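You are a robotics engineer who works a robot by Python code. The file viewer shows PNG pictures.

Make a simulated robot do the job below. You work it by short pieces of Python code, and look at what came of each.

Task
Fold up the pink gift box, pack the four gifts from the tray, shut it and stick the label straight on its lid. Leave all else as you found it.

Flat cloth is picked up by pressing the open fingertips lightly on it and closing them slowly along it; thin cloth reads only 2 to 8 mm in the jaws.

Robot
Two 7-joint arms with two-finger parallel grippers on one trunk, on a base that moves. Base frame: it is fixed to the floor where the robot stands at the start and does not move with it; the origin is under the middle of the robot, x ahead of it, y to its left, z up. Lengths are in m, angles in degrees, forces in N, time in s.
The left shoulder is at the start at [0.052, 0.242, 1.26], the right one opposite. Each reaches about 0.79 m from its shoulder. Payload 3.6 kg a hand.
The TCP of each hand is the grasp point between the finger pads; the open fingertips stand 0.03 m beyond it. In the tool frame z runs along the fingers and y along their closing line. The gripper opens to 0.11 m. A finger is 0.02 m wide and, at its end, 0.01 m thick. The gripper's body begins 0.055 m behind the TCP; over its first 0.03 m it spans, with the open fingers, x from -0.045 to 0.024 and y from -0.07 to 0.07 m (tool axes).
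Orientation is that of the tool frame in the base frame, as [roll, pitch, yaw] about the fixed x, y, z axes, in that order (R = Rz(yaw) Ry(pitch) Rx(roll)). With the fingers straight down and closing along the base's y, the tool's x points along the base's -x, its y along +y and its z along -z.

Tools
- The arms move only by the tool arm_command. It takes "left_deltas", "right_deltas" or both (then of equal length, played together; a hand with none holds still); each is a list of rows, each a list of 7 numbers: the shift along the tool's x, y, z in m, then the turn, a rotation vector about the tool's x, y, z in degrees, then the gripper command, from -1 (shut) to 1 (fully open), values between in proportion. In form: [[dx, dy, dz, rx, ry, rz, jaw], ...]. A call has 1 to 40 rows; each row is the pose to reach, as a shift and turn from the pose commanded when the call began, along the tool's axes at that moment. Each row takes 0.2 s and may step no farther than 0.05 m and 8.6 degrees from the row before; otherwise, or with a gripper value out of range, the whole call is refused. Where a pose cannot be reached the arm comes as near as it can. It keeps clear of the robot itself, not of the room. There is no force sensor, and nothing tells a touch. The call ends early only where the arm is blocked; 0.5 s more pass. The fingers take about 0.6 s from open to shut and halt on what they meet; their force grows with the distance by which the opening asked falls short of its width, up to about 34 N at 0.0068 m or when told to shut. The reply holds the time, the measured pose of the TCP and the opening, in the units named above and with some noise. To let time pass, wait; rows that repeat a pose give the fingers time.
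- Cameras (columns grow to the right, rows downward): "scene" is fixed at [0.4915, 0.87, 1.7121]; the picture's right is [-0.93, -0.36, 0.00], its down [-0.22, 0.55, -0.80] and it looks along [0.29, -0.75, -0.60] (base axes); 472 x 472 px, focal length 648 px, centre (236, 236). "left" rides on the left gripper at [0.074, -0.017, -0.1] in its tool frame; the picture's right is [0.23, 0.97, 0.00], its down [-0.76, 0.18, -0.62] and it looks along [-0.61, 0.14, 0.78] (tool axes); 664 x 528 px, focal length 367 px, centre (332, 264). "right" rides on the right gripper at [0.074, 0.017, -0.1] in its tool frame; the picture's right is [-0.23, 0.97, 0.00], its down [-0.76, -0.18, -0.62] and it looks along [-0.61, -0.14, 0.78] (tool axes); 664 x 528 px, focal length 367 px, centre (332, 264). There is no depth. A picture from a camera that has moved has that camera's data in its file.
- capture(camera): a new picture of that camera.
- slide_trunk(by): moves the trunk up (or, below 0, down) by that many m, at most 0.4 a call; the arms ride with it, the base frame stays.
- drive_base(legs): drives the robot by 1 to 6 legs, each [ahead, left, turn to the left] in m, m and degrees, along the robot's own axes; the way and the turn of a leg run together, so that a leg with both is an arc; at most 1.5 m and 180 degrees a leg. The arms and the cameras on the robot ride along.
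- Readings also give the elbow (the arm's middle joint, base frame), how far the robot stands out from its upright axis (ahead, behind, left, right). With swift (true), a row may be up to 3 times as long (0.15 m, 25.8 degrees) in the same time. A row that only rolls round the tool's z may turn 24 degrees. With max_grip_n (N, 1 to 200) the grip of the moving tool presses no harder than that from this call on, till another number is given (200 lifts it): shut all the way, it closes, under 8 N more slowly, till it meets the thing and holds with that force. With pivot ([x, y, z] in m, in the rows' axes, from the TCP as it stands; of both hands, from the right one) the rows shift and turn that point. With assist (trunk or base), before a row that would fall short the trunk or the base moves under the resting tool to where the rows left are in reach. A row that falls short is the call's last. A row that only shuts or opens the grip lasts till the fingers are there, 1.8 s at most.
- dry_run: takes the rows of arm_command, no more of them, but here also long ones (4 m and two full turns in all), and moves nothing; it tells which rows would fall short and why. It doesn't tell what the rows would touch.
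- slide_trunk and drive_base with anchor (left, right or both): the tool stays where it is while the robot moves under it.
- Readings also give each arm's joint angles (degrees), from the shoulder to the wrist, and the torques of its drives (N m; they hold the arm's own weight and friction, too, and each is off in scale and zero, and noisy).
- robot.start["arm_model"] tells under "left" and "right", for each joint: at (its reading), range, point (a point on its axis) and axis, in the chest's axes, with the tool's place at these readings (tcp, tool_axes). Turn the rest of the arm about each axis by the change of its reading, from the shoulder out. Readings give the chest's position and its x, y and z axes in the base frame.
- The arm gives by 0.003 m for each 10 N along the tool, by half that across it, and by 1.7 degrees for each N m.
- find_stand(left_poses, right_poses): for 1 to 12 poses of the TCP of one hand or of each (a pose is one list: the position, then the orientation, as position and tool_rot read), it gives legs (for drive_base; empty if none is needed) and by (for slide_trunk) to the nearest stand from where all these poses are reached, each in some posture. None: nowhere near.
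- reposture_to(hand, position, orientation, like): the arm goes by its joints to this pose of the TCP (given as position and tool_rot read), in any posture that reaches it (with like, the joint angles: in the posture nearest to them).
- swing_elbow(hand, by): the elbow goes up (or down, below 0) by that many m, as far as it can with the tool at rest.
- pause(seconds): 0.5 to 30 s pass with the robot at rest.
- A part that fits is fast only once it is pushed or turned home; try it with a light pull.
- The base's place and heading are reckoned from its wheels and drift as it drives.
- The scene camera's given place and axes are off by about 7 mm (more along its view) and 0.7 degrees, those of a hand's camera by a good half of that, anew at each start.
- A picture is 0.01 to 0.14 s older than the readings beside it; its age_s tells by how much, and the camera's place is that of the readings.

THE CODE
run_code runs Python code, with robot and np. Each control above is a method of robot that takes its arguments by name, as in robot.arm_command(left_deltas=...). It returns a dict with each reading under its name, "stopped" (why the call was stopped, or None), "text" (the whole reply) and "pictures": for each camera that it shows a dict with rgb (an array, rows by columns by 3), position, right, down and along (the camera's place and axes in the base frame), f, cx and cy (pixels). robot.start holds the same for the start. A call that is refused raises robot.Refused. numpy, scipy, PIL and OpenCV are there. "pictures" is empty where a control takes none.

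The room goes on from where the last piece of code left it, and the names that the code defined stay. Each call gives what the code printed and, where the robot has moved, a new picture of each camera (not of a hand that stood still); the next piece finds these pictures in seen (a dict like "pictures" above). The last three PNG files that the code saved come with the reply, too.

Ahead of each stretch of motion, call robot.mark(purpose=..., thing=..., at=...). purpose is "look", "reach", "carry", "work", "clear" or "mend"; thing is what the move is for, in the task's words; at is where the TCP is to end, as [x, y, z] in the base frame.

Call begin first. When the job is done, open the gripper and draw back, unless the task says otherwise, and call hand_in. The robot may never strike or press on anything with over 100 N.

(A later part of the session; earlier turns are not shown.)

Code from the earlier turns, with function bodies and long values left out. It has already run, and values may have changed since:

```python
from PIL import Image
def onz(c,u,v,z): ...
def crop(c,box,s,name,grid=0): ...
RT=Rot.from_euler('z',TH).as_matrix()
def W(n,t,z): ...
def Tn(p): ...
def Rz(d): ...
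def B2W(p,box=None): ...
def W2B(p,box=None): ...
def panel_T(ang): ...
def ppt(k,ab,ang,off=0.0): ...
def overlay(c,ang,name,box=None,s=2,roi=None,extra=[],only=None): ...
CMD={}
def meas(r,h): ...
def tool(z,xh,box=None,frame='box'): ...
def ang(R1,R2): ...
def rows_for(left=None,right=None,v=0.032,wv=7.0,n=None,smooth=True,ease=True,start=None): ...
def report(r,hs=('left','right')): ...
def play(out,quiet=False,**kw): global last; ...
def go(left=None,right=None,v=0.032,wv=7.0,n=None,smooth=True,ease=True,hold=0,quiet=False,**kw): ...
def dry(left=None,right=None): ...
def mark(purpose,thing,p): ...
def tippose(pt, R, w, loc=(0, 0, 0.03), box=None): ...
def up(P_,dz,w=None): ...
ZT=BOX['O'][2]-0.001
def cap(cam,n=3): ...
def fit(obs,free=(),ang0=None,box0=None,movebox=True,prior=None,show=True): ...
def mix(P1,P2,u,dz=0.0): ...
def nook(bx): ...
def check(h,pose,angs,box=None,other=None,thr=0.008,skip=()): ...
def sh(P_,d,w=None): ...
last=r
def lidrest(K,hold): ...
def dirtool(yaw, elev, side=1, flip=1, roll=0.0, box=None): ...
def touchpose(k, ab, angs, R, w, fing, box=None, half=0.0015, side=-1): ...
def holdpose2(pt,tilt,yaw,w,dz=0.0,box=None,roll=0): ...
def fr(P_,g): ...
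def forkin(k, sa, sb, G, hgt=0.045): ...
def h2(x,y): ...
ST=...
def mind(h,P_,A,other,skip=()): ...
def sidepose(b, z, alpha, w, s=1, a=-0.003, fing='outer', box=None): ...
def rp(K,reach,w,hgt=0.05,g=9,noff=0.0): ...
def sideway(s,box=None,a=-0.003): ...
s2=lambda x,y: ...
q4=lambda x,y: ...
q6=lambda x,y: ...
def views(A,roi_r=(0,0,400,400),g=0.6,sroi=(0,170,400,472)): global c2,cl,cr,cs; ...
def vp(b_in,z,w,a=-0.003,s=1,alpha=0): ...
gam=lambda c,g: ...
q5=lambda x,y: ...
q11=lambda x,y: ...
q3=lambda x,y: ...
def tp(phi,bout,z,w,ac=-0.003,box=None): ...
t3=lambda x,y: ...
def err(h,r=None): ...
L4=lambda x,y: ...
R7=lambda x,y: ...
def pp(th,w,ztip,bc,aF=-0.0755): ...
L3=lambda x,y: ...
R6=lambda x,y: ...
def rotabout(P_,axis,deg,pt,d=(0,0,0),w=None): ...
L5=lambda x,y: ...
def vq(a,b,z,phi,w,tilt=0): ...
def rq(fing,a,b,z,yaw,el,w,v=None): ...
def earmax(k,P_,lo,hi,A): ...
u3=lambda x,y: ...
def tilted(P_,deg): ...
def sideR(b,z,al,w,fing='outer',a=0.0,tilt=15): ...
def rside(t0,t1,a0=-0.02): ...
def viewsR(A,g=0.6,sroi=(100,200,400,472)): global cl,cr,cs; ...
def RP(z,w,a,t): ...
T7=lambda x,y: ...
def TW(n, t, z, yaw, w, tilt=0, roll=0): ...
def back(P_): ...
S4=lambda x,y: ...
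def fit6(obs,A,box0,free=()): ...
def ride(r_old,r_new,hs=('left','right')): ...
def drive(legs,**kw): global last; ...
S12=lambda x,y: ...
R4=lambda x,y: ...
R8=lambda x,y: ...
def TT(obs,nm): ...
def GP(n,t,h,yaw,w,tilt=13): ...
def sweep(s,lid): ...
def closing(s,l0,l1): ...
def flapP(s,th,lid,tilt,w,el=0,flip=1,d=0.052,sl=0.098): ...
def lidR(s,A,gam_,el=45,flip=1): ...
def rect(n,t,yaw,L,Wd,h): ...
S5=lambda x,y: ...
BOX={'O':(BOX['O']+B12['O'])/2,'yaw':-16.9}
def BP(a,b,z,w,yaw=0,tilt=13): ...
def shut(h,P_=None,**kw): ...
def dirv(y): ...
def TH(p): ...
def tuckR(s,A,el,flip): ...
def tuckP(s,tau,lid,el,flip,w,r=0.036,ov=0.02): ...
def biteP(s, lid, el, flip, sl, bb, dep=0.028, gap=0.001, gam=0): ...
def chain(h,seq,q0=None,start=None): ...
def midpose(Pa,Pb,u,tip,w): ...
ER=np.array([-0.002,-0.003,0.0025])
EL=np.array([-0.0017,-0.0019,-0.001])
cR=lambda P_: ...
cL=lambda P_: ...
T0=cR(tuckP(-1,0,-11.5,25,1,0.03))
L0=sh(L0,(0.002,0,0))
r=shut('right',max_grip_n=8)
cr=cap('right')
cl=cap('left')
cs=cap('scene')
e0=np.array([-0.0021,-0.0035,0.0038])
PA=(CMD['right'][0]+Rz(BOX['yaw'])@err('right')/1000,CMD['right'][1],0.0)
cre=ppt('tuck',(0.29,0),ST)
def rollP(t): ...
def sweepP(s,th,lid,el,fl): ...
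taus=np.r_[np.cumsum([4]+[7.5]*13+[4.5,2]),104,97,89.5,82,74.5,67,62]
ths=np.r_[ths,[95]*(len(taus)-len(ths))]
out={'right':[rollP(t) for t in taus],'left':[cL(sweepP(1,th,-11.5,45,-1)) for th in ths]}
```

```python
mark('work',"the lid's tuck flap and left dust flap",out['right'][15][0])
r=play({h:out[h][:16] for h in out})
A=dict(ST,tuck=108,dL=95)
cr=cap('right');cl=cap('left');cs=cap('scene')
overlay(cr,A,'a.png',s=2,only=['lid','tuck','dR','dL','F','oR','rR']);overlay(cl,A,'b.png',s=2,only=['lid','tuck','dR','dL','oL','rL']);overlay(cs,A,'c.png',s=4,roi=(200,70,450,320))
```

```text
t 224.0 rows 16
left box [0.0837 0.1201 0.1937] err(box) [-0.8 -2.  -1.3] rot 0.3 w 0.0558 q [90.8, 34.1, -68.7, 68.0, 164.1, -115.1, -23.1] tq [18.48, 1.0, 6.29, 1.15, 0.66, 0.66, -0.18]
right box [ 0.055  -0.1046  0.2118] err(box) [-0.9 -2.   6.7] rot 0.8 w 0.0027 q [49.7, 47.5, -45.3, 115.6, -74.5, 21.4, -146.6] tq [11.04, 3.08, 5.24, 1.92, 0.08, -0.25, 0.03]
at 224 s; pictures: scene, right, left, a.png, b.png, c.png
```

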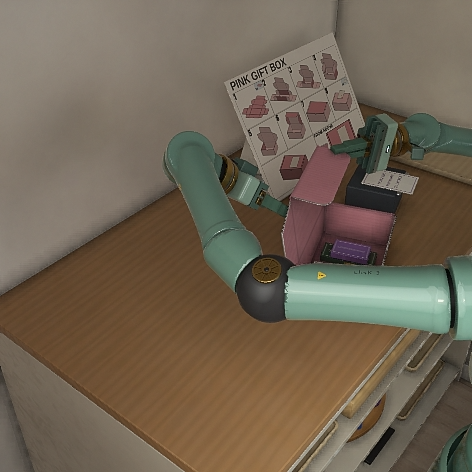

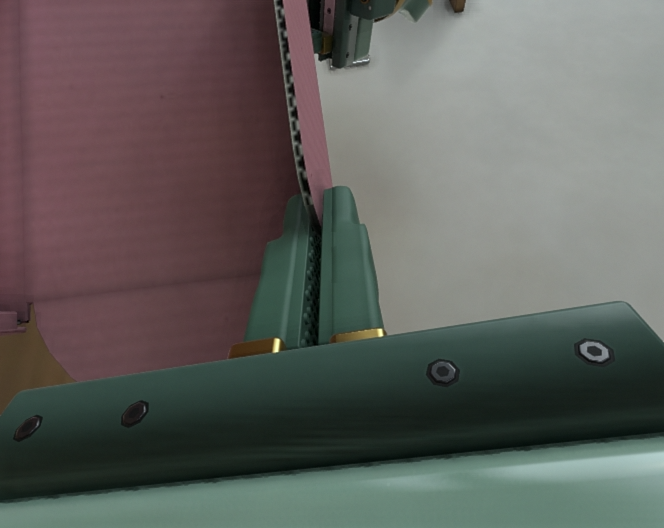

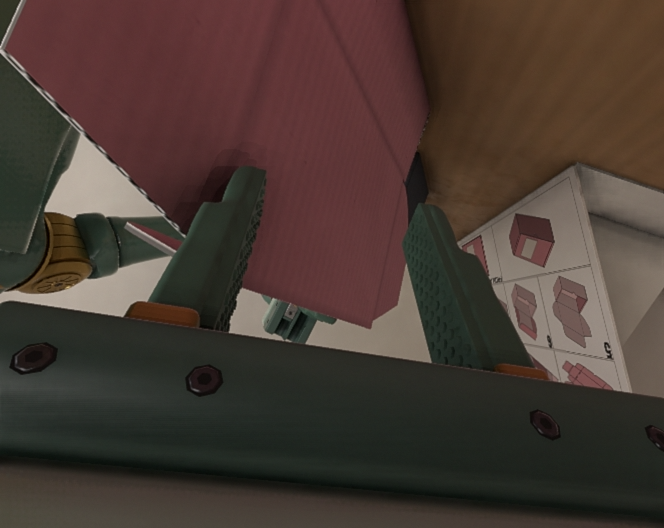

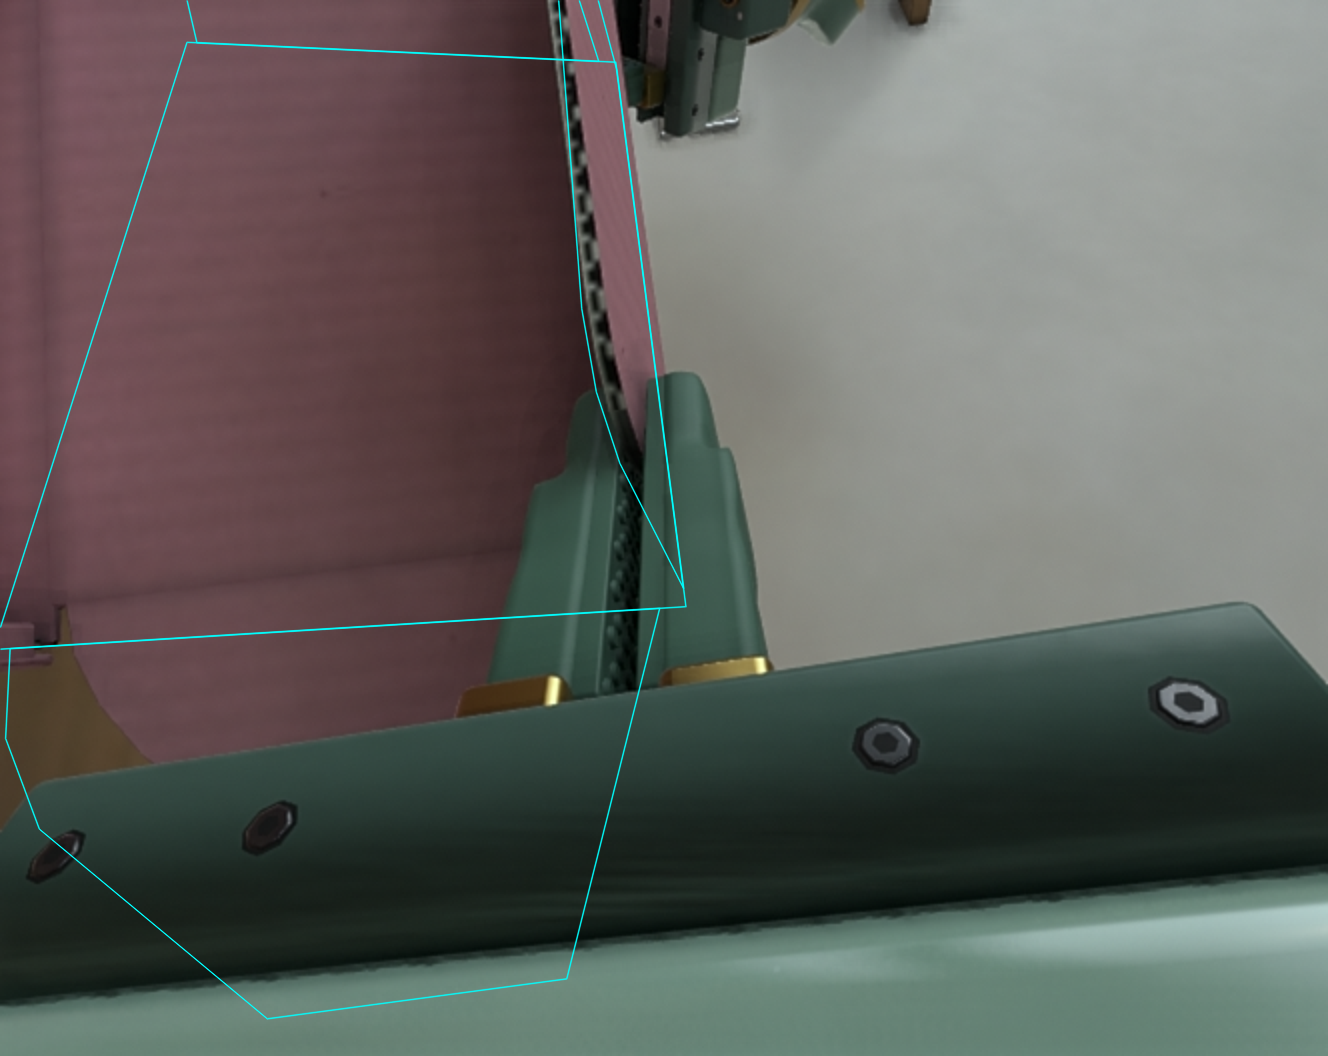

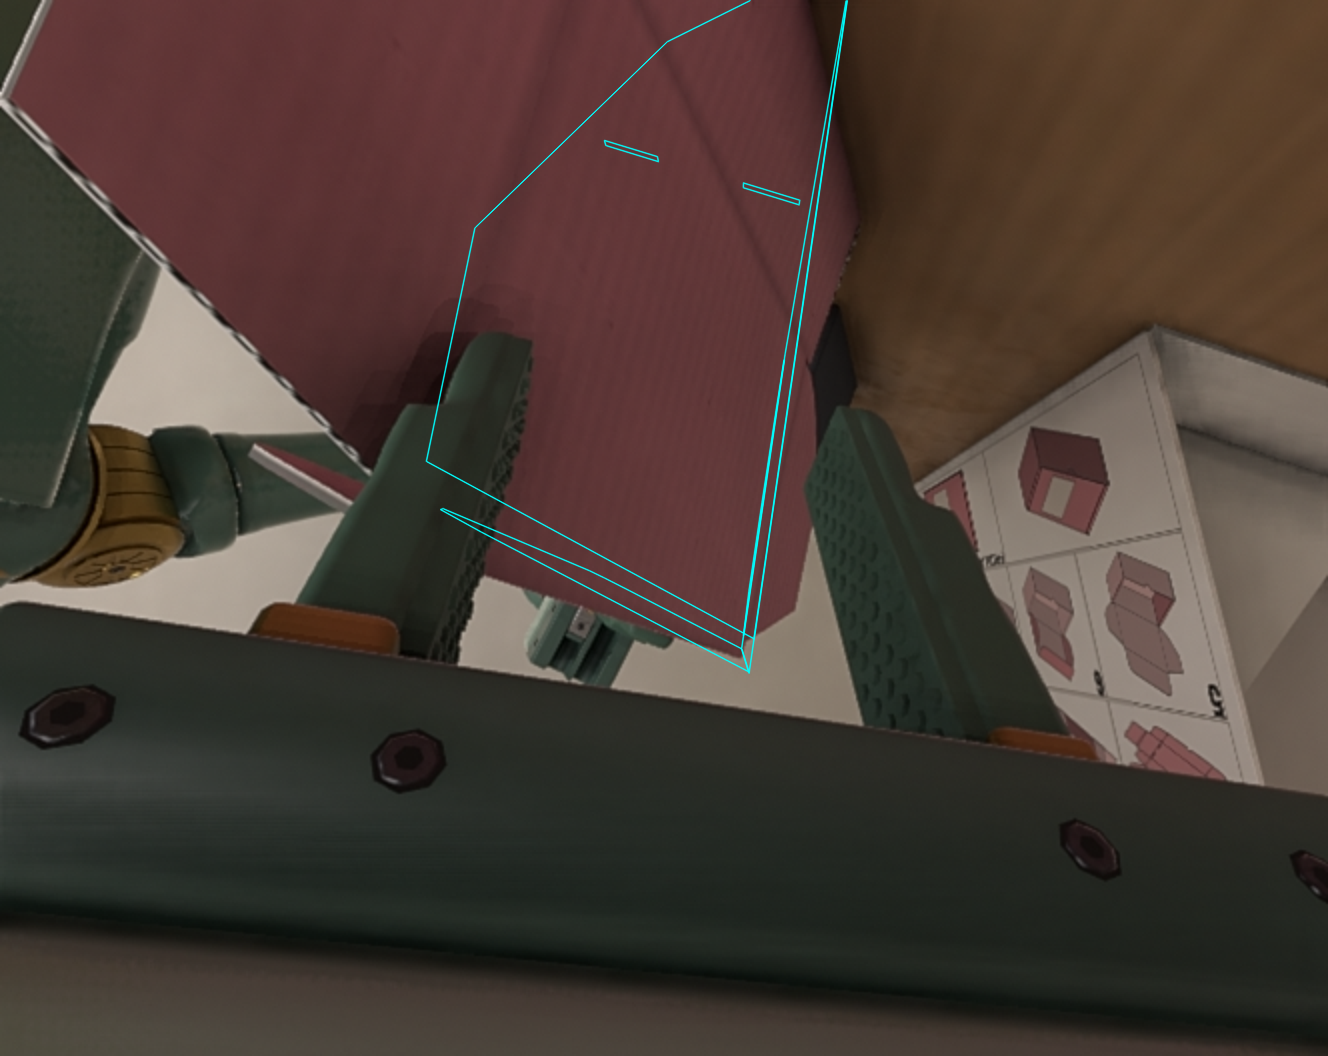

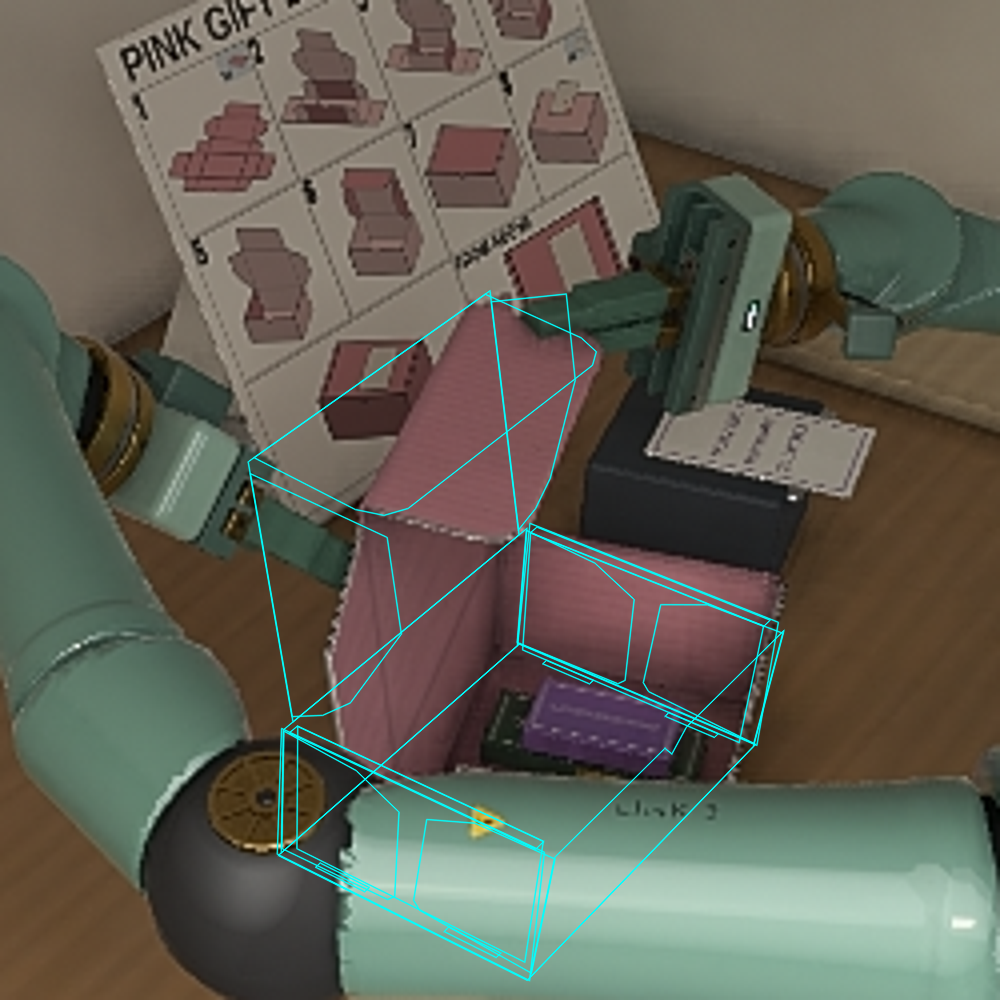

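```python
crop(cs,(270,130,410,280),8,'a.png',10)
Image.fromarray(gam(cl,0.6)['rgb'] if isinstance(gam(cl,0.6),dict) else gam(cl,0.6)).resize((1328,1056),Image.BICUBIC).save('b.png')
```

```text
at 224 s; pictures: a.png, b.png
```

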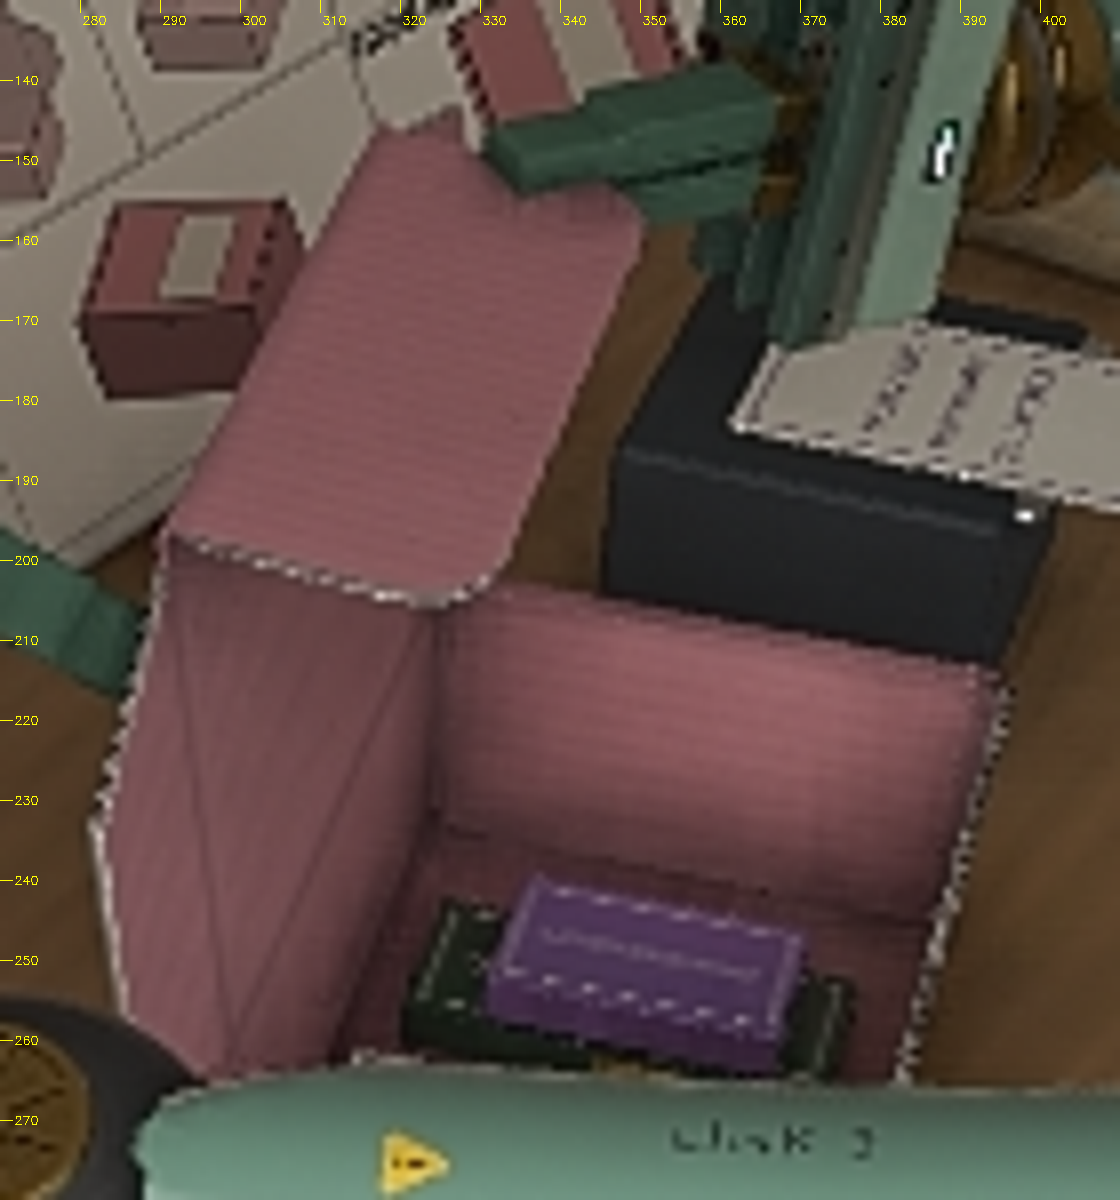

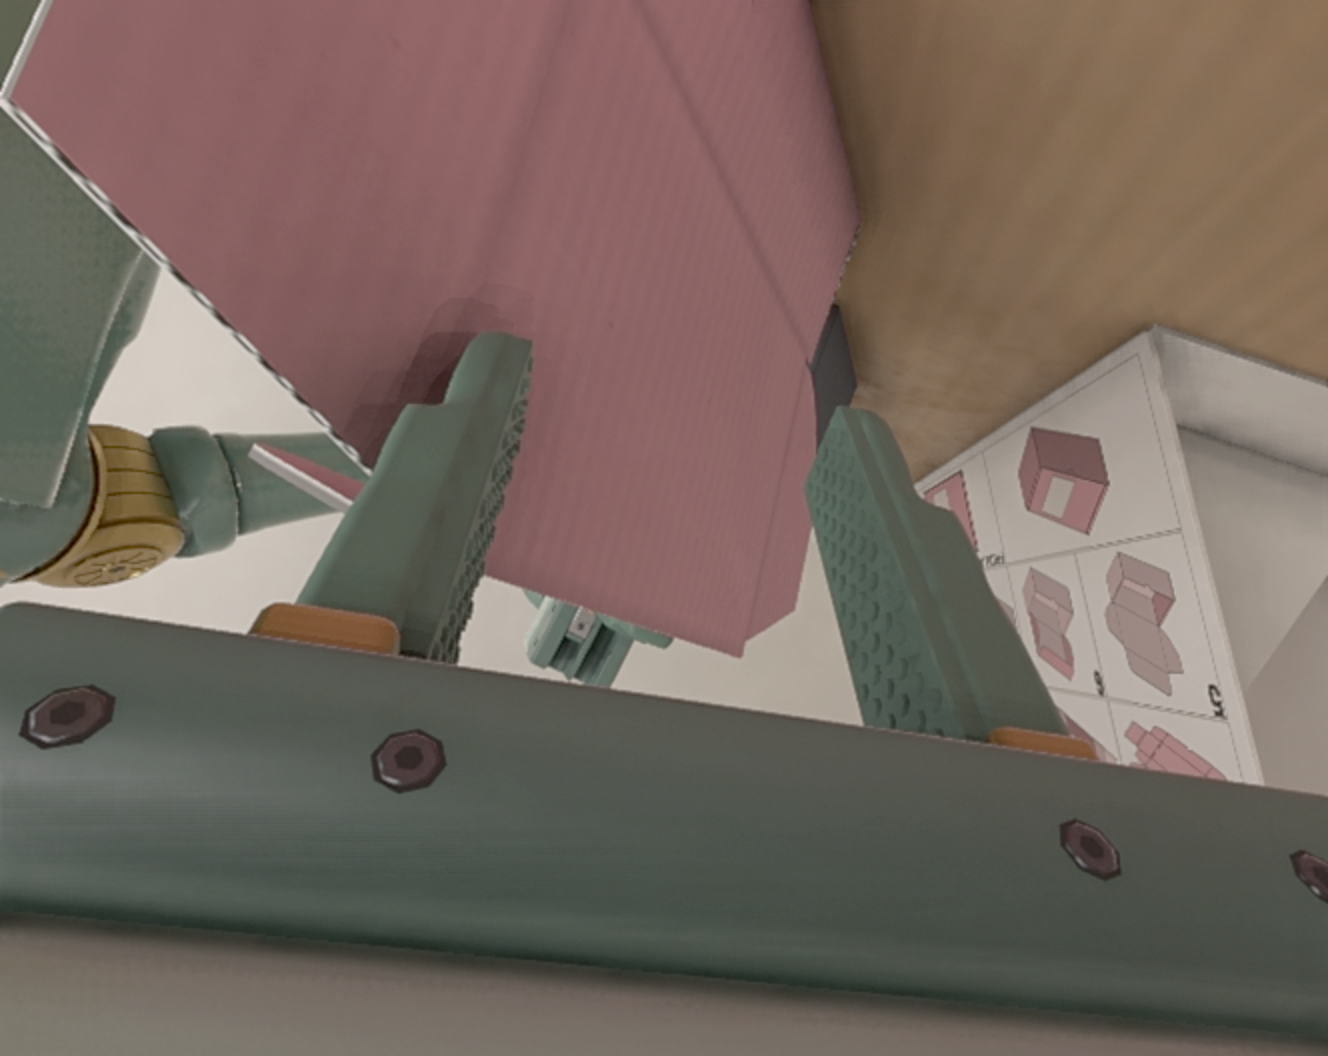

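```python
obs=[(cs,'F',(-0.1505,-0.111),(395.5,215.5),0),(cs,'lid',(0.29,0.103),(290.5,198),0),(cs,'dL',(0.26,0.172),(282,233),0),(cs,'base',(0.0715,-0.1047),(324.5,232.5),0.0015),(cs,'lid',(0.29,-0.103),(317.5,146.5),0),
(cl,'dL',(0.26,0.172),h2(5,100),0),(cl,'lid',(0.29,-0.103),h2(742,657),-0.001),(cl,'dR',(0.26,-0.172),h2(797,608),-0.001),(cl,'lid',(0.15,-0.103),h2(808,365),-0.0015),(cl,'base',(0.0735,-0.111),h2(860,222),-0.001),
(cr,'lid',(0.15,-0.103),h2(60,605),0.0015)]
b0={'O':BOX['O']+RT@np.array([-0.03,-0.02,0]),'yaw':BOX['yaw']+20}
bx,A=fit(obs,('lid','dL','dR'),dict(ST,tuck=108,dL=15),box0=b0)
x=fit6(obs,A,bx,('lid','dL','dR'))
overlay(cr,A,'a.png',box=bx,s=2);overlay(cl,A,'b.png',box=bx,s=2);overlay(cs,A,'c.png',box=bx,s=4,roi=(200,70,450,320))
```

```text
box [0.6747 0.0385 0.8619] 1.63 shift [12.6603 -1.0549] {'lid': -7.1, 'dL': -0.5, 'dR': -1.0} res [0.9 1.2 2.8 3.5 1.3 0.6 1.5 1.  6.7 7.3 6.1]
shift(box axes) mm [-4.2 -0.8  3.9] rot [-0.3  1.1  0.6  0.1 -4.3  0.1] res [2.3 0.5 4.1 2.1 2.2 0.7 1.7 3.9 3.7 2.7 3.1]
at 224 s; pictures: a.png, b.png, c.png
```

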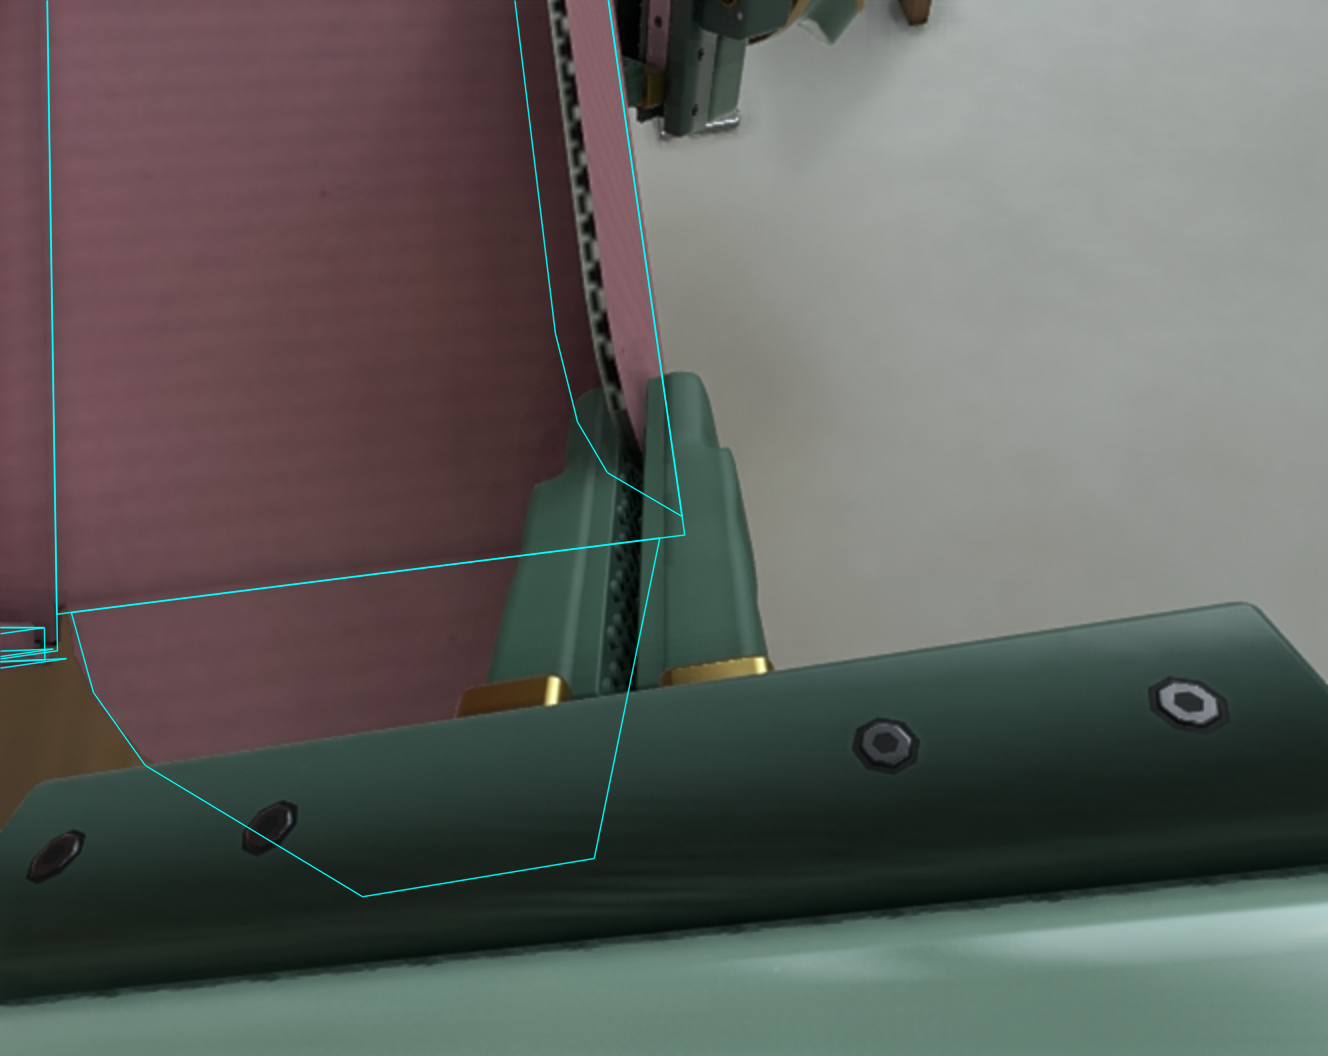

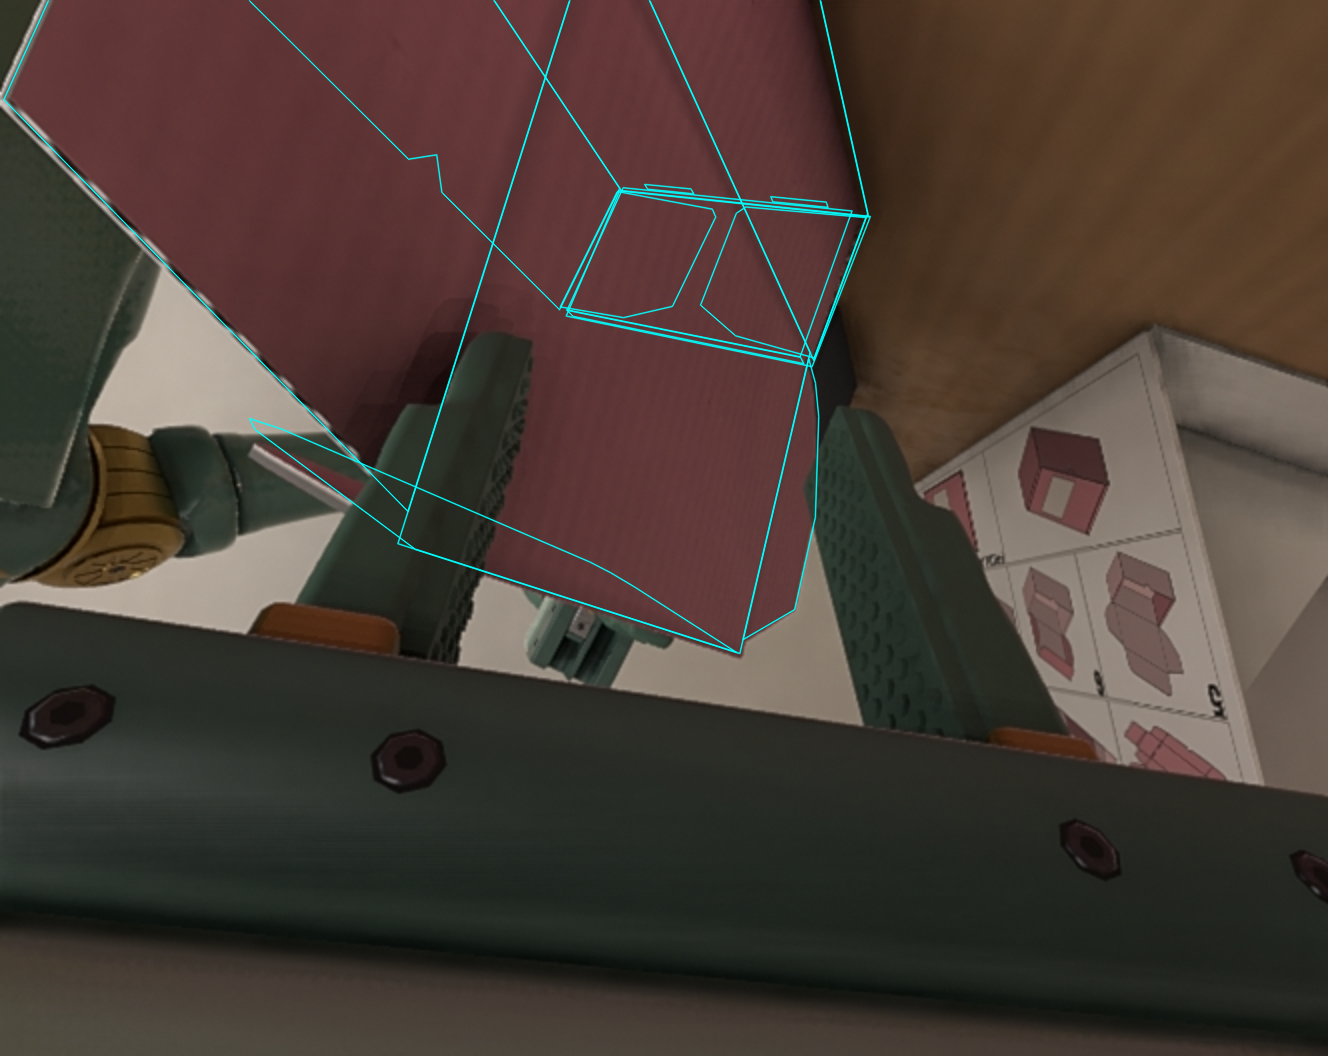

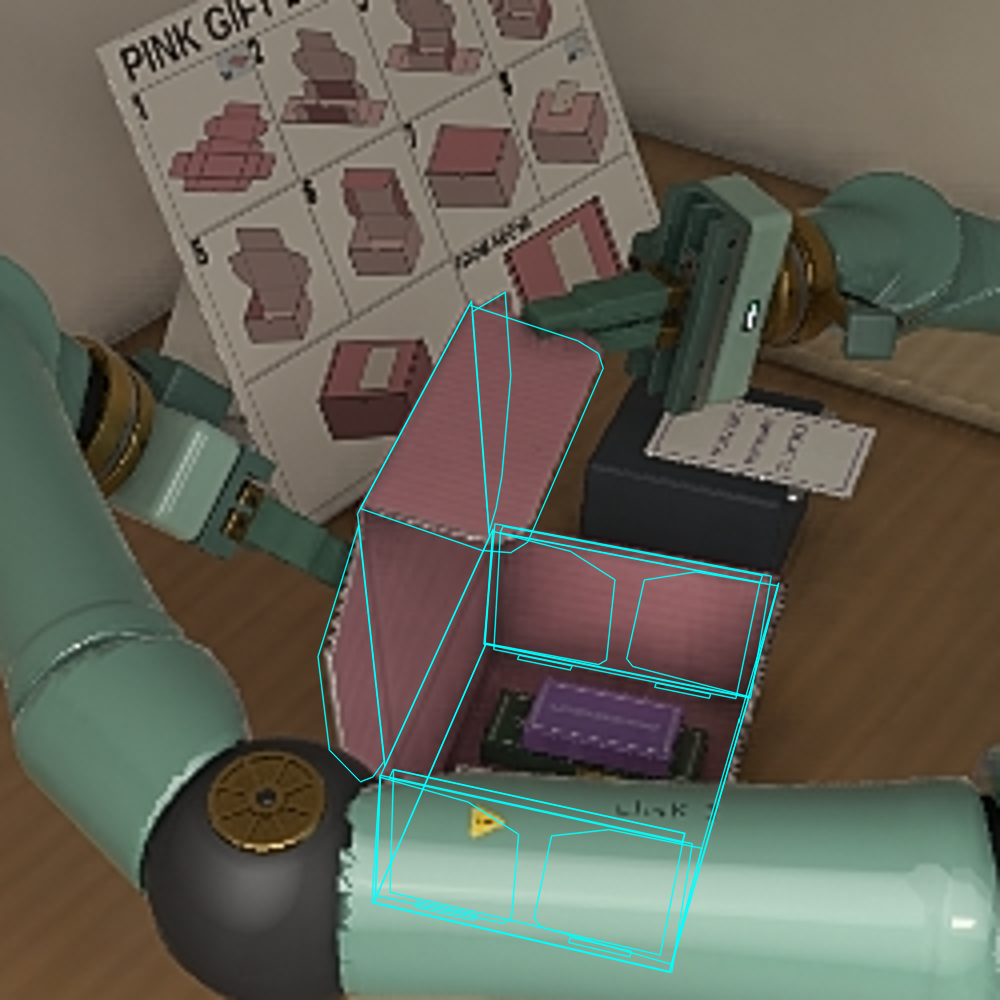

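```python
BOX0=dict(BOX);BXN={'O':bx['O']+Rz(bx['yaw'])@np.array([-0.002,0,0]),'yaw':bx['yaw']+0.3}
def pinchF(s,th,lid,el,flip,w,d=0.045,sl=0.092):
    k='dL' if s>0 else 'dR';A=dict(ST,lid=lid,**{k:th});T=panel_T(A)[k];u=T[:3,0];o=T[:3,1]*s;e=np.radians(el)
    R=tool(-o*np.cos(e)-u*np.sin(e),flip*(-o*np.sin(e)+u*np.cos(e)))
    return tippose(ppt(k,(0.15+sl,s*(0.103+d)),A),R,w)
for nm,B in (('as is',BXN),('back',BOX0)):
    BOX.update(B);print('=====',nm)
    for fl in (1,):
        seq=[('tuck60',tuckP(-1,60,-9,25,1,0.02),None)]
        seq+=[('pin%d'%th,pinchF(-1,th,-9,25,fl,0.004),dict(ST,lid=-9,tuck=50,dR=th,dL=95)) for th in (0,50,80,105,50)]
        seq+=[('flap%d'%th,sweepP(-1,th,-9,25,1),None) for th in (50,95)]
        seq+=[('lid%d'%l,sweepP(-1,95,l,25,1),None) for l in (18,47)]
        seq+=[('bite%d'%l,biteP(-1,l,22,1,0.139,0.07),None) for l in (47,71)]
        chain('right',seq)
    seq=[('flap%d'%th,sweepP(1,th,-9,45,-1),None) for th in (0,50,95)]+[('lid%d'%l,sweepP(1,95,l,45,-1),None) for l in (18,47)]
    chain('left',seq)
BOX.update(BXN)
```

```text
===== as is
tuck60    [  77.   42.  -57.   94.  -68.   65. -125.] marg 29 e0.000 elb [ 0.55 -0.4   1.08] wr [ 0.76 -0.23  1.16] 
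pin0      [  92.   26.  -80.   44.  -73.  117. -120.] marg 42 e0.000 elb [ 0.6  -0.32  1.13] wr [ 0.89 -0.26  1.12] tip+/dR 2, tip-/dR 2, fin+/dR 2, fin-/dR 2
pin50     [ 88.  58. -77. 115. -97.  45. -14.] marg 29 e0.000 elb [ 0.5  -0.46  1.13] wr [ 0.68 -0.23  1.15] tip+/dR 2, tip-/dR 2, fin+/dR 2, fin-/dR 2
pin80     [  94.   49.  -83.  133. -160.   76.   44.] marg 4 e0.000 elb [ 0.54 -0.42  1.14] wr [ 0.6  -0.14  1.16] tip+/dR 2, tip-/dR 2, fin+/dR 2, fin-/dR 2
pin105    [ 128.   22. -117.  130. -163.   96.   85.] marg 0 e0.005 elb [ 0.58 -0.3   1.29] wr [ 0.57 -0.04  1.16] tip+/dR 2, tip-/dR 2, fin+/dR 2, fin-/dR 2
pin50     [ 123.   55. -119.  115.  -70.   22.  -18.] marg 1 e0.000 elb [ 0.5  -0.45  1.22] wr [ 0.68 -0.23  1.15] tip+/dR 2, tip-/dR 2, fin+/dR 2, fin-/dR 2
flap50    [  99.   26.  -98.   47.  -56.  112. -123.] marg 32 e0.000 elb [ 0.6  -0.32  1.15] wr [ 0.88 -0.25  1.13] 
flap95    [  99.   17. -100.   39.  -63.  128. -138.] marg 34 e0.000 elb [ 0.62 -0.27  1.15] wr [ 0.9  -0.19  1.12] 
lid18     [  96.   39.  -89.   79.  -58.   91. -131.] marg 37 e0.000 elb [ 0.57 -0.38  1.14] wr [ 0.81 -0.22  1.13] 
lid47     [  84.   54.  -82.  102.  -60.   65. -142.] marg 30 e0.000 elb [ 0.51 -0.44  1.11] wr [ 0.73 -0.25  1.09] 
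bite47    [  75.   60.  -74.  115.  -49.   48. -134.] marg 29 e0.000 elb [ 0.48 -0.47  1.09] wr [ 0.67 -0.25  1.08] 
bite71    [  50.   62.  -61.  118.  -44.   43. -170.] marg 2 e0.000 elb [ 0.43 -0.47  1.04] wr [ 0.63 -0.27  1.  ] 
flap0     [ 81.  64. -62. 112. 128. -75.   6.] marg 3 e0.000 elb [0.46 0.55 1.12] wr [0.68 0.37 1.19] 
flap50    [ 80.  63. -61. 112. 136. -79.  -2.] marg 28 e0.000 elb [0.47 0.54 1.12] wr [0.69 0.36 1.19] 
flap95    [ 81.  52. -61. 105. 142. -86.  -9.] marg 22 e0.000 elb [0.51 0.51 1.11] wr [0.72 0.32 1.18] 
lid18     [ 78.  59. -60. 132. 109. -74.  -3.] marg 12 e0.000 elb [0.48 0.53 1.11] wr [0.61 0.28 1.18] 
lid47     [ 66.  60. -65. 144.  63. -79.  11.] marg 0 e0.075 elb [0.47 0.53 1.07] wr [0.55 0.26 1.11] 
===== back
tuck60    [ 78.  52. -62. 113. -83.  39. -88.] marg 28 e0.000 elb [ 0.51 -0.44  1.09] wr [ 0.69 -0.22  1.16] 
pin0      [ 82.  46. -69.  80. -66.  82. -85.] marg 33 e0.000 elb [ 0.54 -0.42  1.1 ] wr [ 0.8  -0.29  1.12] tip+/dR 2, tip-/dR 2, fin+/dR 2, fin-/dR 2
pin50     [  88.   60.  -78.  131. -139.   53.   32.] marg 13 e0.000 elb [ 0.49 -0.46  1.13] wr [ 0.61 -0.2   1.15] tip+/dR 2, tip-/dR 2, fin+/dR 2, fin-/dR 2
pin80     [ 130.   32. -120.  137. -164.   84.   88.] marg 0 e0.010 elb [ 0.56 -0.35  1.29] wr [ 0.56 -0.09  1.16] tip+/dR 2, tip-/dR 2, fin+/dR 2, fin-/dR 2
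pin105    [ 134.    8. -119.  123. -151.  106.   96.] marg 1 e0.000 elb [ 0.58 -0.23  1.32] wr [0.57 0.02 1.16] tip+/dR 2, tip-/dR 2, fin+/dR 2, fin-/dR 2
pin50     [ 130.   55. -126.  131. -146.   31.   66.] marg 0 e0.000 elb [ 0.49 -0.45  1.24] wr [ 0.61 -0.2   1.15] tip+/dR 2, tip-/dR 2, fin+/dR 2, fin-/dR 2
flap50    [ 124.   38. -139.   81. -147.  -71.  102.] marg 0 e0.013 elb [ 0.56 -0.38  1.25] wr [ 0.8  -0.28  1.13] 
flap95    [ 118.   30. -133.   72. -144.  -85.  105.] marg 10 e0.000 elb [ 0.58 -0.35  1.23] wr [ 0.83 -0.23  1.12] 
lid18     [ 128.   41. -137.  100. -160.  -52.   71.] marg 4 e0.000 elb [ 0.54 -0.4   1.26] wr [ 0.74 -0.23  1.13] 
lid47     [ 129.   50. -140.  121. -162.  -20.   24.] marg 1 e0.000 elb [ 0.51 -0.44  1.24] wr [ 0.65 -0.23  1.09] 
bite47    [ 108.   61. -117.  132. -151.   -3.    4.] marg 5 e0.000 elb [ 0.48 -0.47  1.17] wr [ 0.6  -0.22  1.08] 
bite71    [  56.   64.  -78.  134. -161.    1.  -33.] marg 2 e0.000 elb [ 0.43 -0.48  1.05] wr [ 0.55 -0.22  1.  ] 
flap0     [ 87.  44. -63.  77. 145. -98. -15.] marg 2 e0.000 elb [0.55 0.47 1.12] wr [0.81 0.36 1.19] 
flap50    [  86.   43.  -62.   78.  153. -107.  -18.] marg 11 e0.000 elb [0.55 0.47 1.11] wr [0.81 0.35 1.19] 
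flap95    [  87.   35.  -62.   73.  159. -116.  -21.] marg 5 e0.000 elb [0.58 0.43 1.11] wr [0.83 0.31 1.18] 
lid18     [ 72.  48. -49. 108. 131. -94. -30.] marg 9 e0.000 elb [0.52 0.49 1.07] wr [0.71 0.31 1.18] 
lid47     [ 48.  58. -38. 133.  94. -69. -43.] marg 11 e0.000 elb [0.44 0.53 1.03] wr [0.6  0.31 1.13]
at 224 s; pictures: none, as the robot has not moved
```

```python
for nm,a,b in [('card bl',h2(1155,326),None)]: print(TH(onz(cl,*a,ZT)))
# card top-left corner: ray from the scene camera against the plane through the card's left edge
for h_ in (0.26,0.28,0.30,0.32): print(h_,TH(onz(cs,224,81,ZT+h_)),TH(onz(cs,333,33,ZT+h_)))
BXM={'O':W(0.684,0.046,BOX0['O'][2]),'yaw':-17+9}
for nm,B,elL in (('mid',BXM,35),('as is',BXN,25)):
    BOX.update(B);print('=====',nm)
    for el,fl in ((50,1),):
        seq=[('tuck60',tuckP(-1,60,-9,25,1,0.02),None)]
        seq+=[('pin%d'%th,pinchF(-1,th,-9,el,fl,0.004),dict(ST,lid=-9,tuck=50,dR=th,dL=95)) for th in (0,50,75,95,45)]
        seq+=[('flap%d'%th,sweepP(-1,th,-9,35,1),None) for th in (50,95)]
        seq+=[('lid%d'%l,sweepP(-1,95,l,35,1),None) for l in (18,47)]
        seq+=[('bite%d'%l,biteP(-1,l,25,1,0.139,0.07),None) for l in (47,71)]
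        chain('right',seq)
    seq=[('flap%d'%th,sweepP(1,th,-9,elL,-1),None) for th in (0,50,95)]+[('lid%d'%l,sweepP(1,95,l,elL,-1),dict(ST,lid=l,dL=95,dR=95,tuck=50)) for l in (18,47)]
    chain('left',seq)
BOX.update(BXN)
```

```text
[ 0.9248 -0.0642  0.    ]
0.26 [ 1.084  -0.0824  0.26  ] [ 1.0551 -0.4981  0.26  ]
0.28 [ 1.0542 -0.0466  0.28  ] [ 1.0263 -0.4484  0.28  ]
0.3 [ 1.0245 -0.0109  0.3   ] [ 0.9975 -0.3986  0.3   ]
0.32 [0.9947 0.0248 0.32  ] [ 0.9687 -0.3488  0.32  ]
===== mid
tuck60    [  76.   48.  -58.  104.  -73.   51. -109.] marg 29 e0.000 elb [ 0.53 -0.42  1.08] wr [ 0.73 -0.23  1.16] 
pin0      [102.  33. -86.  65. -83. 104. -95.] marg 41 e0.000 elb [ 0.59 -0.35  1.17] wr [ 0.85 -0.22  1.2 ] tip+/dR 2, tip-/dR 2, fin+/dR 2, fin-/dR 2
pin50     [ 104.   47.  -84.  110. -108.   76.   -5.] marg 34 e0.000 elb [ 0.54 -0.42  1.18] wr [ 0.7  -0.18  1.22] tip+/dR 2, tip-/dR 2, fin+/dR 2, fin-/dR 2
pin75     [ 111.   40.  -90.  118. -128.   87.   33.] marg 26 e0.000 elb [ 0.56 -0.39  1.21] wr [ 0.65 -0.11  1.23] tip+/dR 2, tip-/dR 2, fin+/dR 2, fin-/dR 2
pin95     [ 117.   29.  -95.  116. -136.  100.   54.] marg 26 e0.000 elb [ 0.59 -0.33  1.24] wr [ 0.63 -0.05  1.23] tip+/dR 2, tip-/dR 2, fin+/dR 2, fin-/dR 2
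pin45     [ 106.   48.  -88.  107. -101.   73.  -13.] marg 27 e0.000 elb [ 0.54 -0.42  1.19] wr [ 0.71 -0.19  1.22] tip+/dR 2, tip-/dR 2, fin+/dR 2, fin-/dR 2
flap50    [ 95.  36. -81.  66. -71.  99. -98.] marg 39 e0.000 elb [ 0.58 -0.37  1.14] wr [ 0.84 -0.25  1.16] 
flap95    [  96.   28.  -84.   59.  -72.  110. -111.] marg 51 e0.000 elb [ 0.6  -0.33  1.14] wr [ 0.86 -0.2   1.15] 
lid18     [  90.   46.  -76.   95.  -75.   79. -103.] marg 49 e0.000 elb [ 0.55 -0.41  1.12] wr [ 0.76 -0.22  1.16] 
lid47     [  78.   60.  -74.  120.  -85.   49. -103.] marg 24 e0.000 elb [ 0.48 -0.46  1.1 ] wr [ 0.66 -0.23  1.11] 
bite47    [  67.   62.  -66.  127.  -71.   33. -102.] marg 17 e0.000 elb [ 0.46 -0.47  1.08] wr [ 0.63 -0.24  1.09] 
bite71    [  39.   63.  -54.  129.  -62.   22. -143.] marg 15 e0.000 elb [ 0.41 -0.48  1.02] wr [ 0.58 -0.24  1.01] 
flap0     [ 75.  57. -56.  97. 138. -77. -14.] marg 2 e0.000 elb [0.49 0.52 1.09] wr [0.74 0.39 1.16] 
flap50    [ 74.  55. -54.  96. 147. -85. -19.] marg 17 e0.000 elb [0.5  0.52 1.09] wr [0.74 0.38 1.16] 
flap95    [ 76.  45. -55.  89. 153. -96. -23.] marg 11 e0.000 elb [0.53 0.48 1.08] wr [0.78 0.34 1.15] 
lid18     [ 65.  54. -46. 117. 127. -77. -31.] marg 14 e0.000 elb [0.48 0.52 1.06] wr [0.67 0.32 1.16] tip+/lid 4, tip-/dL 2
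lid47     [ 45.  62. -40. 138.  88. -58. -40.] marg 6 e0.000 elb [0.42 0.54 1.04] wr [0.57 0.3  1.11] tip+/lid 4, tip-/dL 2
===== as is
tuck60    [  77.   42.  -57.   94.  -68.   65. -125.] marg 29 e0.000 elb [ 0.55 -0.4   1.08] wr [ 0.76 -0.23  1.16] 
pin0      [ 104.   23.  -90.   49.  -86.  116. -114.] marg 46 e0.000 elb [ 0.61 -0.3   1.18] wr [ 0.88 -0.2   1.2 ] tip+/dR 2, tip-/dR 2, fin+/dR 2, fin-/dR 2
pin50     [ 103.   45.  -83.  103. -102.   78.  -21.] marg 41 e0.000 elb [ 0.55 -0.41  1.18] wr [ 0.72 -0.18  1.22] tip+/dR 2, tip-/dR 2, fin+/dR 2, fin-/dR 2
pin75     [ 108.   41.  -87.  115. -123.   83.   20.] marg 29 e0.000 elb [ 0.56 -0.39  1.2 ] wr [ 0.67 -0.12  1.23] tip+/dR 2, tip-/dR 2, fin+/dR 2, fin-/dR 2
pin95     [ 114.   32.  -93.  116. -135.   96.   44.] marg 27 e0.000 elb [ 0.58 -0.35  1.23] wr [ 0.64 -0.06  1.23] tip+/dR 2, tip-/dR 2, fin+/dR 2, fin-/dR 2
pin45     [104.  45. -86. 100. -96.  77. -29.] marg 28 e0.000 elb [ 0.55 -0.41  1.18] wr [ 0.74 -0.19  1.22] tip+/dR 2, tip-/dR 2, fin+/dR 2, fin-/dR 2
flap50    [  98.   25.  -86.   49.  -76.  116. -118.] marg 47 e0.000 elb [ 0.61 -0.32  1.15] wr [ 0.88 -0.23  1.16] 
flap95    [  99.   17.  -91.   43.  -78.  128. -133.] marg 36 e0.000 elb [ 0.62 -0.27  1.16] wr [ 0.89 -0.18  1.15] 
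lid18     [  92.   40.  -78.   85.  -75.   91. -118.] marg 43 e0.000 elb [ 0.57 -0.39  1.13] wr [ 0.79 -0.21  1.16] 
lid47     [  77.   56.  -70.  111.  -78.   62. -124.] marg 33 e0.000 elb [ 0.5  -0.45  1.09] wr [ 0.7  -0.24  1.11] 
bite47    [  66.   59.  -62.  118.  -62.   50. -123.] marg 26 e0.000 elb [ 0.47 -0.46  1.07] wr [ 0.66 -0.25  1.09] 
bite71    [  41.   61.  -50.  121.  -54.   42. -161.] marg 11 e0.000 elb [ 0.42 -0.47  1.02] wr [ 0.62 -0.27  1.01] 
flap0     [ 60.  71. -50. 117. 129. -48. -17.] marg 3 e0.000 elb [0.41 0.56 1.1 ] wr [0.65 0.4  1.13] 
flap50    [ 59.  68. -47. 115. 140. -58. -25.] marg 24 e0.000 elb [0.43 0.56 1.08] wr [0.66 0.39 1.13] 
flap95    [ 63.  55. -48. 106. 146. -71. -27.] marg 18 e0.000 elb [0.48 0.52 1.06] wr [0.71 0.36 1.12] 
lid18     [ 56.  62. -45. 127. 119. -56. -33.] marg 17 e0.000 elb [0.44 0.54 1.06] wr [0.62 0.33 1.13] tip-/dL 3
lid47     [ 42.  66. -44. 144.  74. -45. -31.] marg 0 e0.004 elb [0.41 0.55 1.05] wr [0.54 0.3  1.09] tip-/dL 3
at 224 s; pictures: none, as the robot has not moved
```

```python
BOX.update(BXN);ST['lid']=-7.3
pv=W2B(meas(last,'right')[0]+meas(last,'right')[1]@np.array([0,0,0.02]));print(pv)
def boxrot(B,deg,pvw):
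    return {'O':pvw+Rz(deg)@(B['O']-pvw),'yaw':B['yaw']+deg}
pvw=B2W(pv);DEG=-11
R1=rotabout(CMD['right'],(0,0,1),DEG,pv);R2=up(R1,-0.006)
BXM=boxrot(BXN,DEG,pvw);print(Tn(BXM['O']),BXM['yaw']+17)
BOX.update(BXM)
L0=sh(cL(sweepP(1,0,-7.3,35,-1)),(0.011,0,0))
Lm=sh(mix(CMD['left'],L0,0.5),(0.012,0,0))
out=rows_for(left=[Lm,L0],right=[R1,R2+(0.006,)],n=6)
for a,b in zip(out['right'],out['left']):
    d=-ang(a[1],CMD['right'][1]);BOX.update(boxrot(BXN,d,pvw));print(round(d,1),check('left',b,dict(ST,tuck=104),thr=0.015,other=a))
BOX.update(BXM)
dry(left=[Lm,L0]+[cL(sweepP(1,th,-7.3,35,-1)) for th in (0,30,60,95)]+[cL(sweepP(1,95,l,35,-1)) for l in (10,30,47)])
```

```text
[ 0.0564 -0.0917  0.2129]
[0.6874 0.0524 0.8619] 7.927697409828884
-2.0 tip-/lid 8, tip-/dL 8, fin-/dL 12
-5.5 tip-/lid 13, tip-/dL 12, fin-/dL 13
-9.1 tip-/dL 10, fin-/dL 7
-11.0 tip-/dL 9, fin-/dL 3
-11.0 tip-/dL 11, fin-/dL 5
-11.0 tip-/dL 13, fin-/dL 7
every row is in reach
at 224 s; pictures: scene
```

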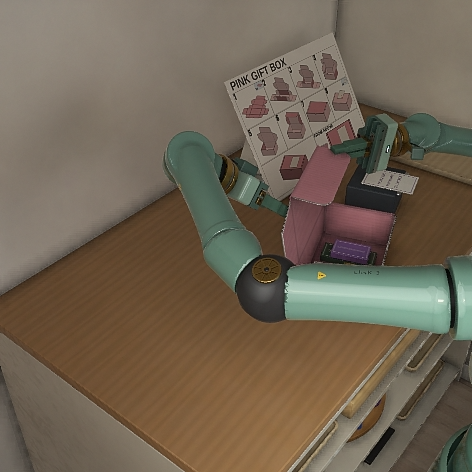

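```python
mark('mend','pink gift box',R2[0])
r=shut('right',max_grip_n=200);print(r['right_opening'],r['right_joint torques'])
r=play(out)
A=dict(ST,tuck=104)
cr=cap('right');cl=cap('left');cs=cap('scene')
overlay(cr,A,'a.png',s=2,only=['lid','tuck','dR','dL','K','oR','rR']);overlay(cl,A,'b.png',s=2,only=['lid','tuck','dR','dL','oL','rL','K','oR','F']);overlay(cs,A,'c.png',s=4,roi=(200,70,450,320))
```

```text
0.002 [10.88, 3.21, 4.96, 2.17, -0.09, -0.37, -0.12]
t 226.5 rows 6
left box [0.1245 0.1799 0.1826] err(box) [ 0.1 -0.2 -3.9] rot 0.4 w 0.0252 q [78.5, 55.7, -59.8, 91.3, 140.5, -77.6, -19.8] tq [14.71, 2.77, 7.14, 1.34, 0.5, 0.88, -0.19]
right box [ 0.0418 -0.1057  0.2086] err(box) [-2.3 -1.2  9.5] rot 1.9 w 0.0017 q [44.8, 46.4, -44.3, 122.8, -134.0, 15.8, -89.9] tq [5.47, 5.3, 1.43, -0.56, 0.21, 1.67, 0.17]
at 227 s; pictures: scene, right, left, a.png, b.png, c.png
```

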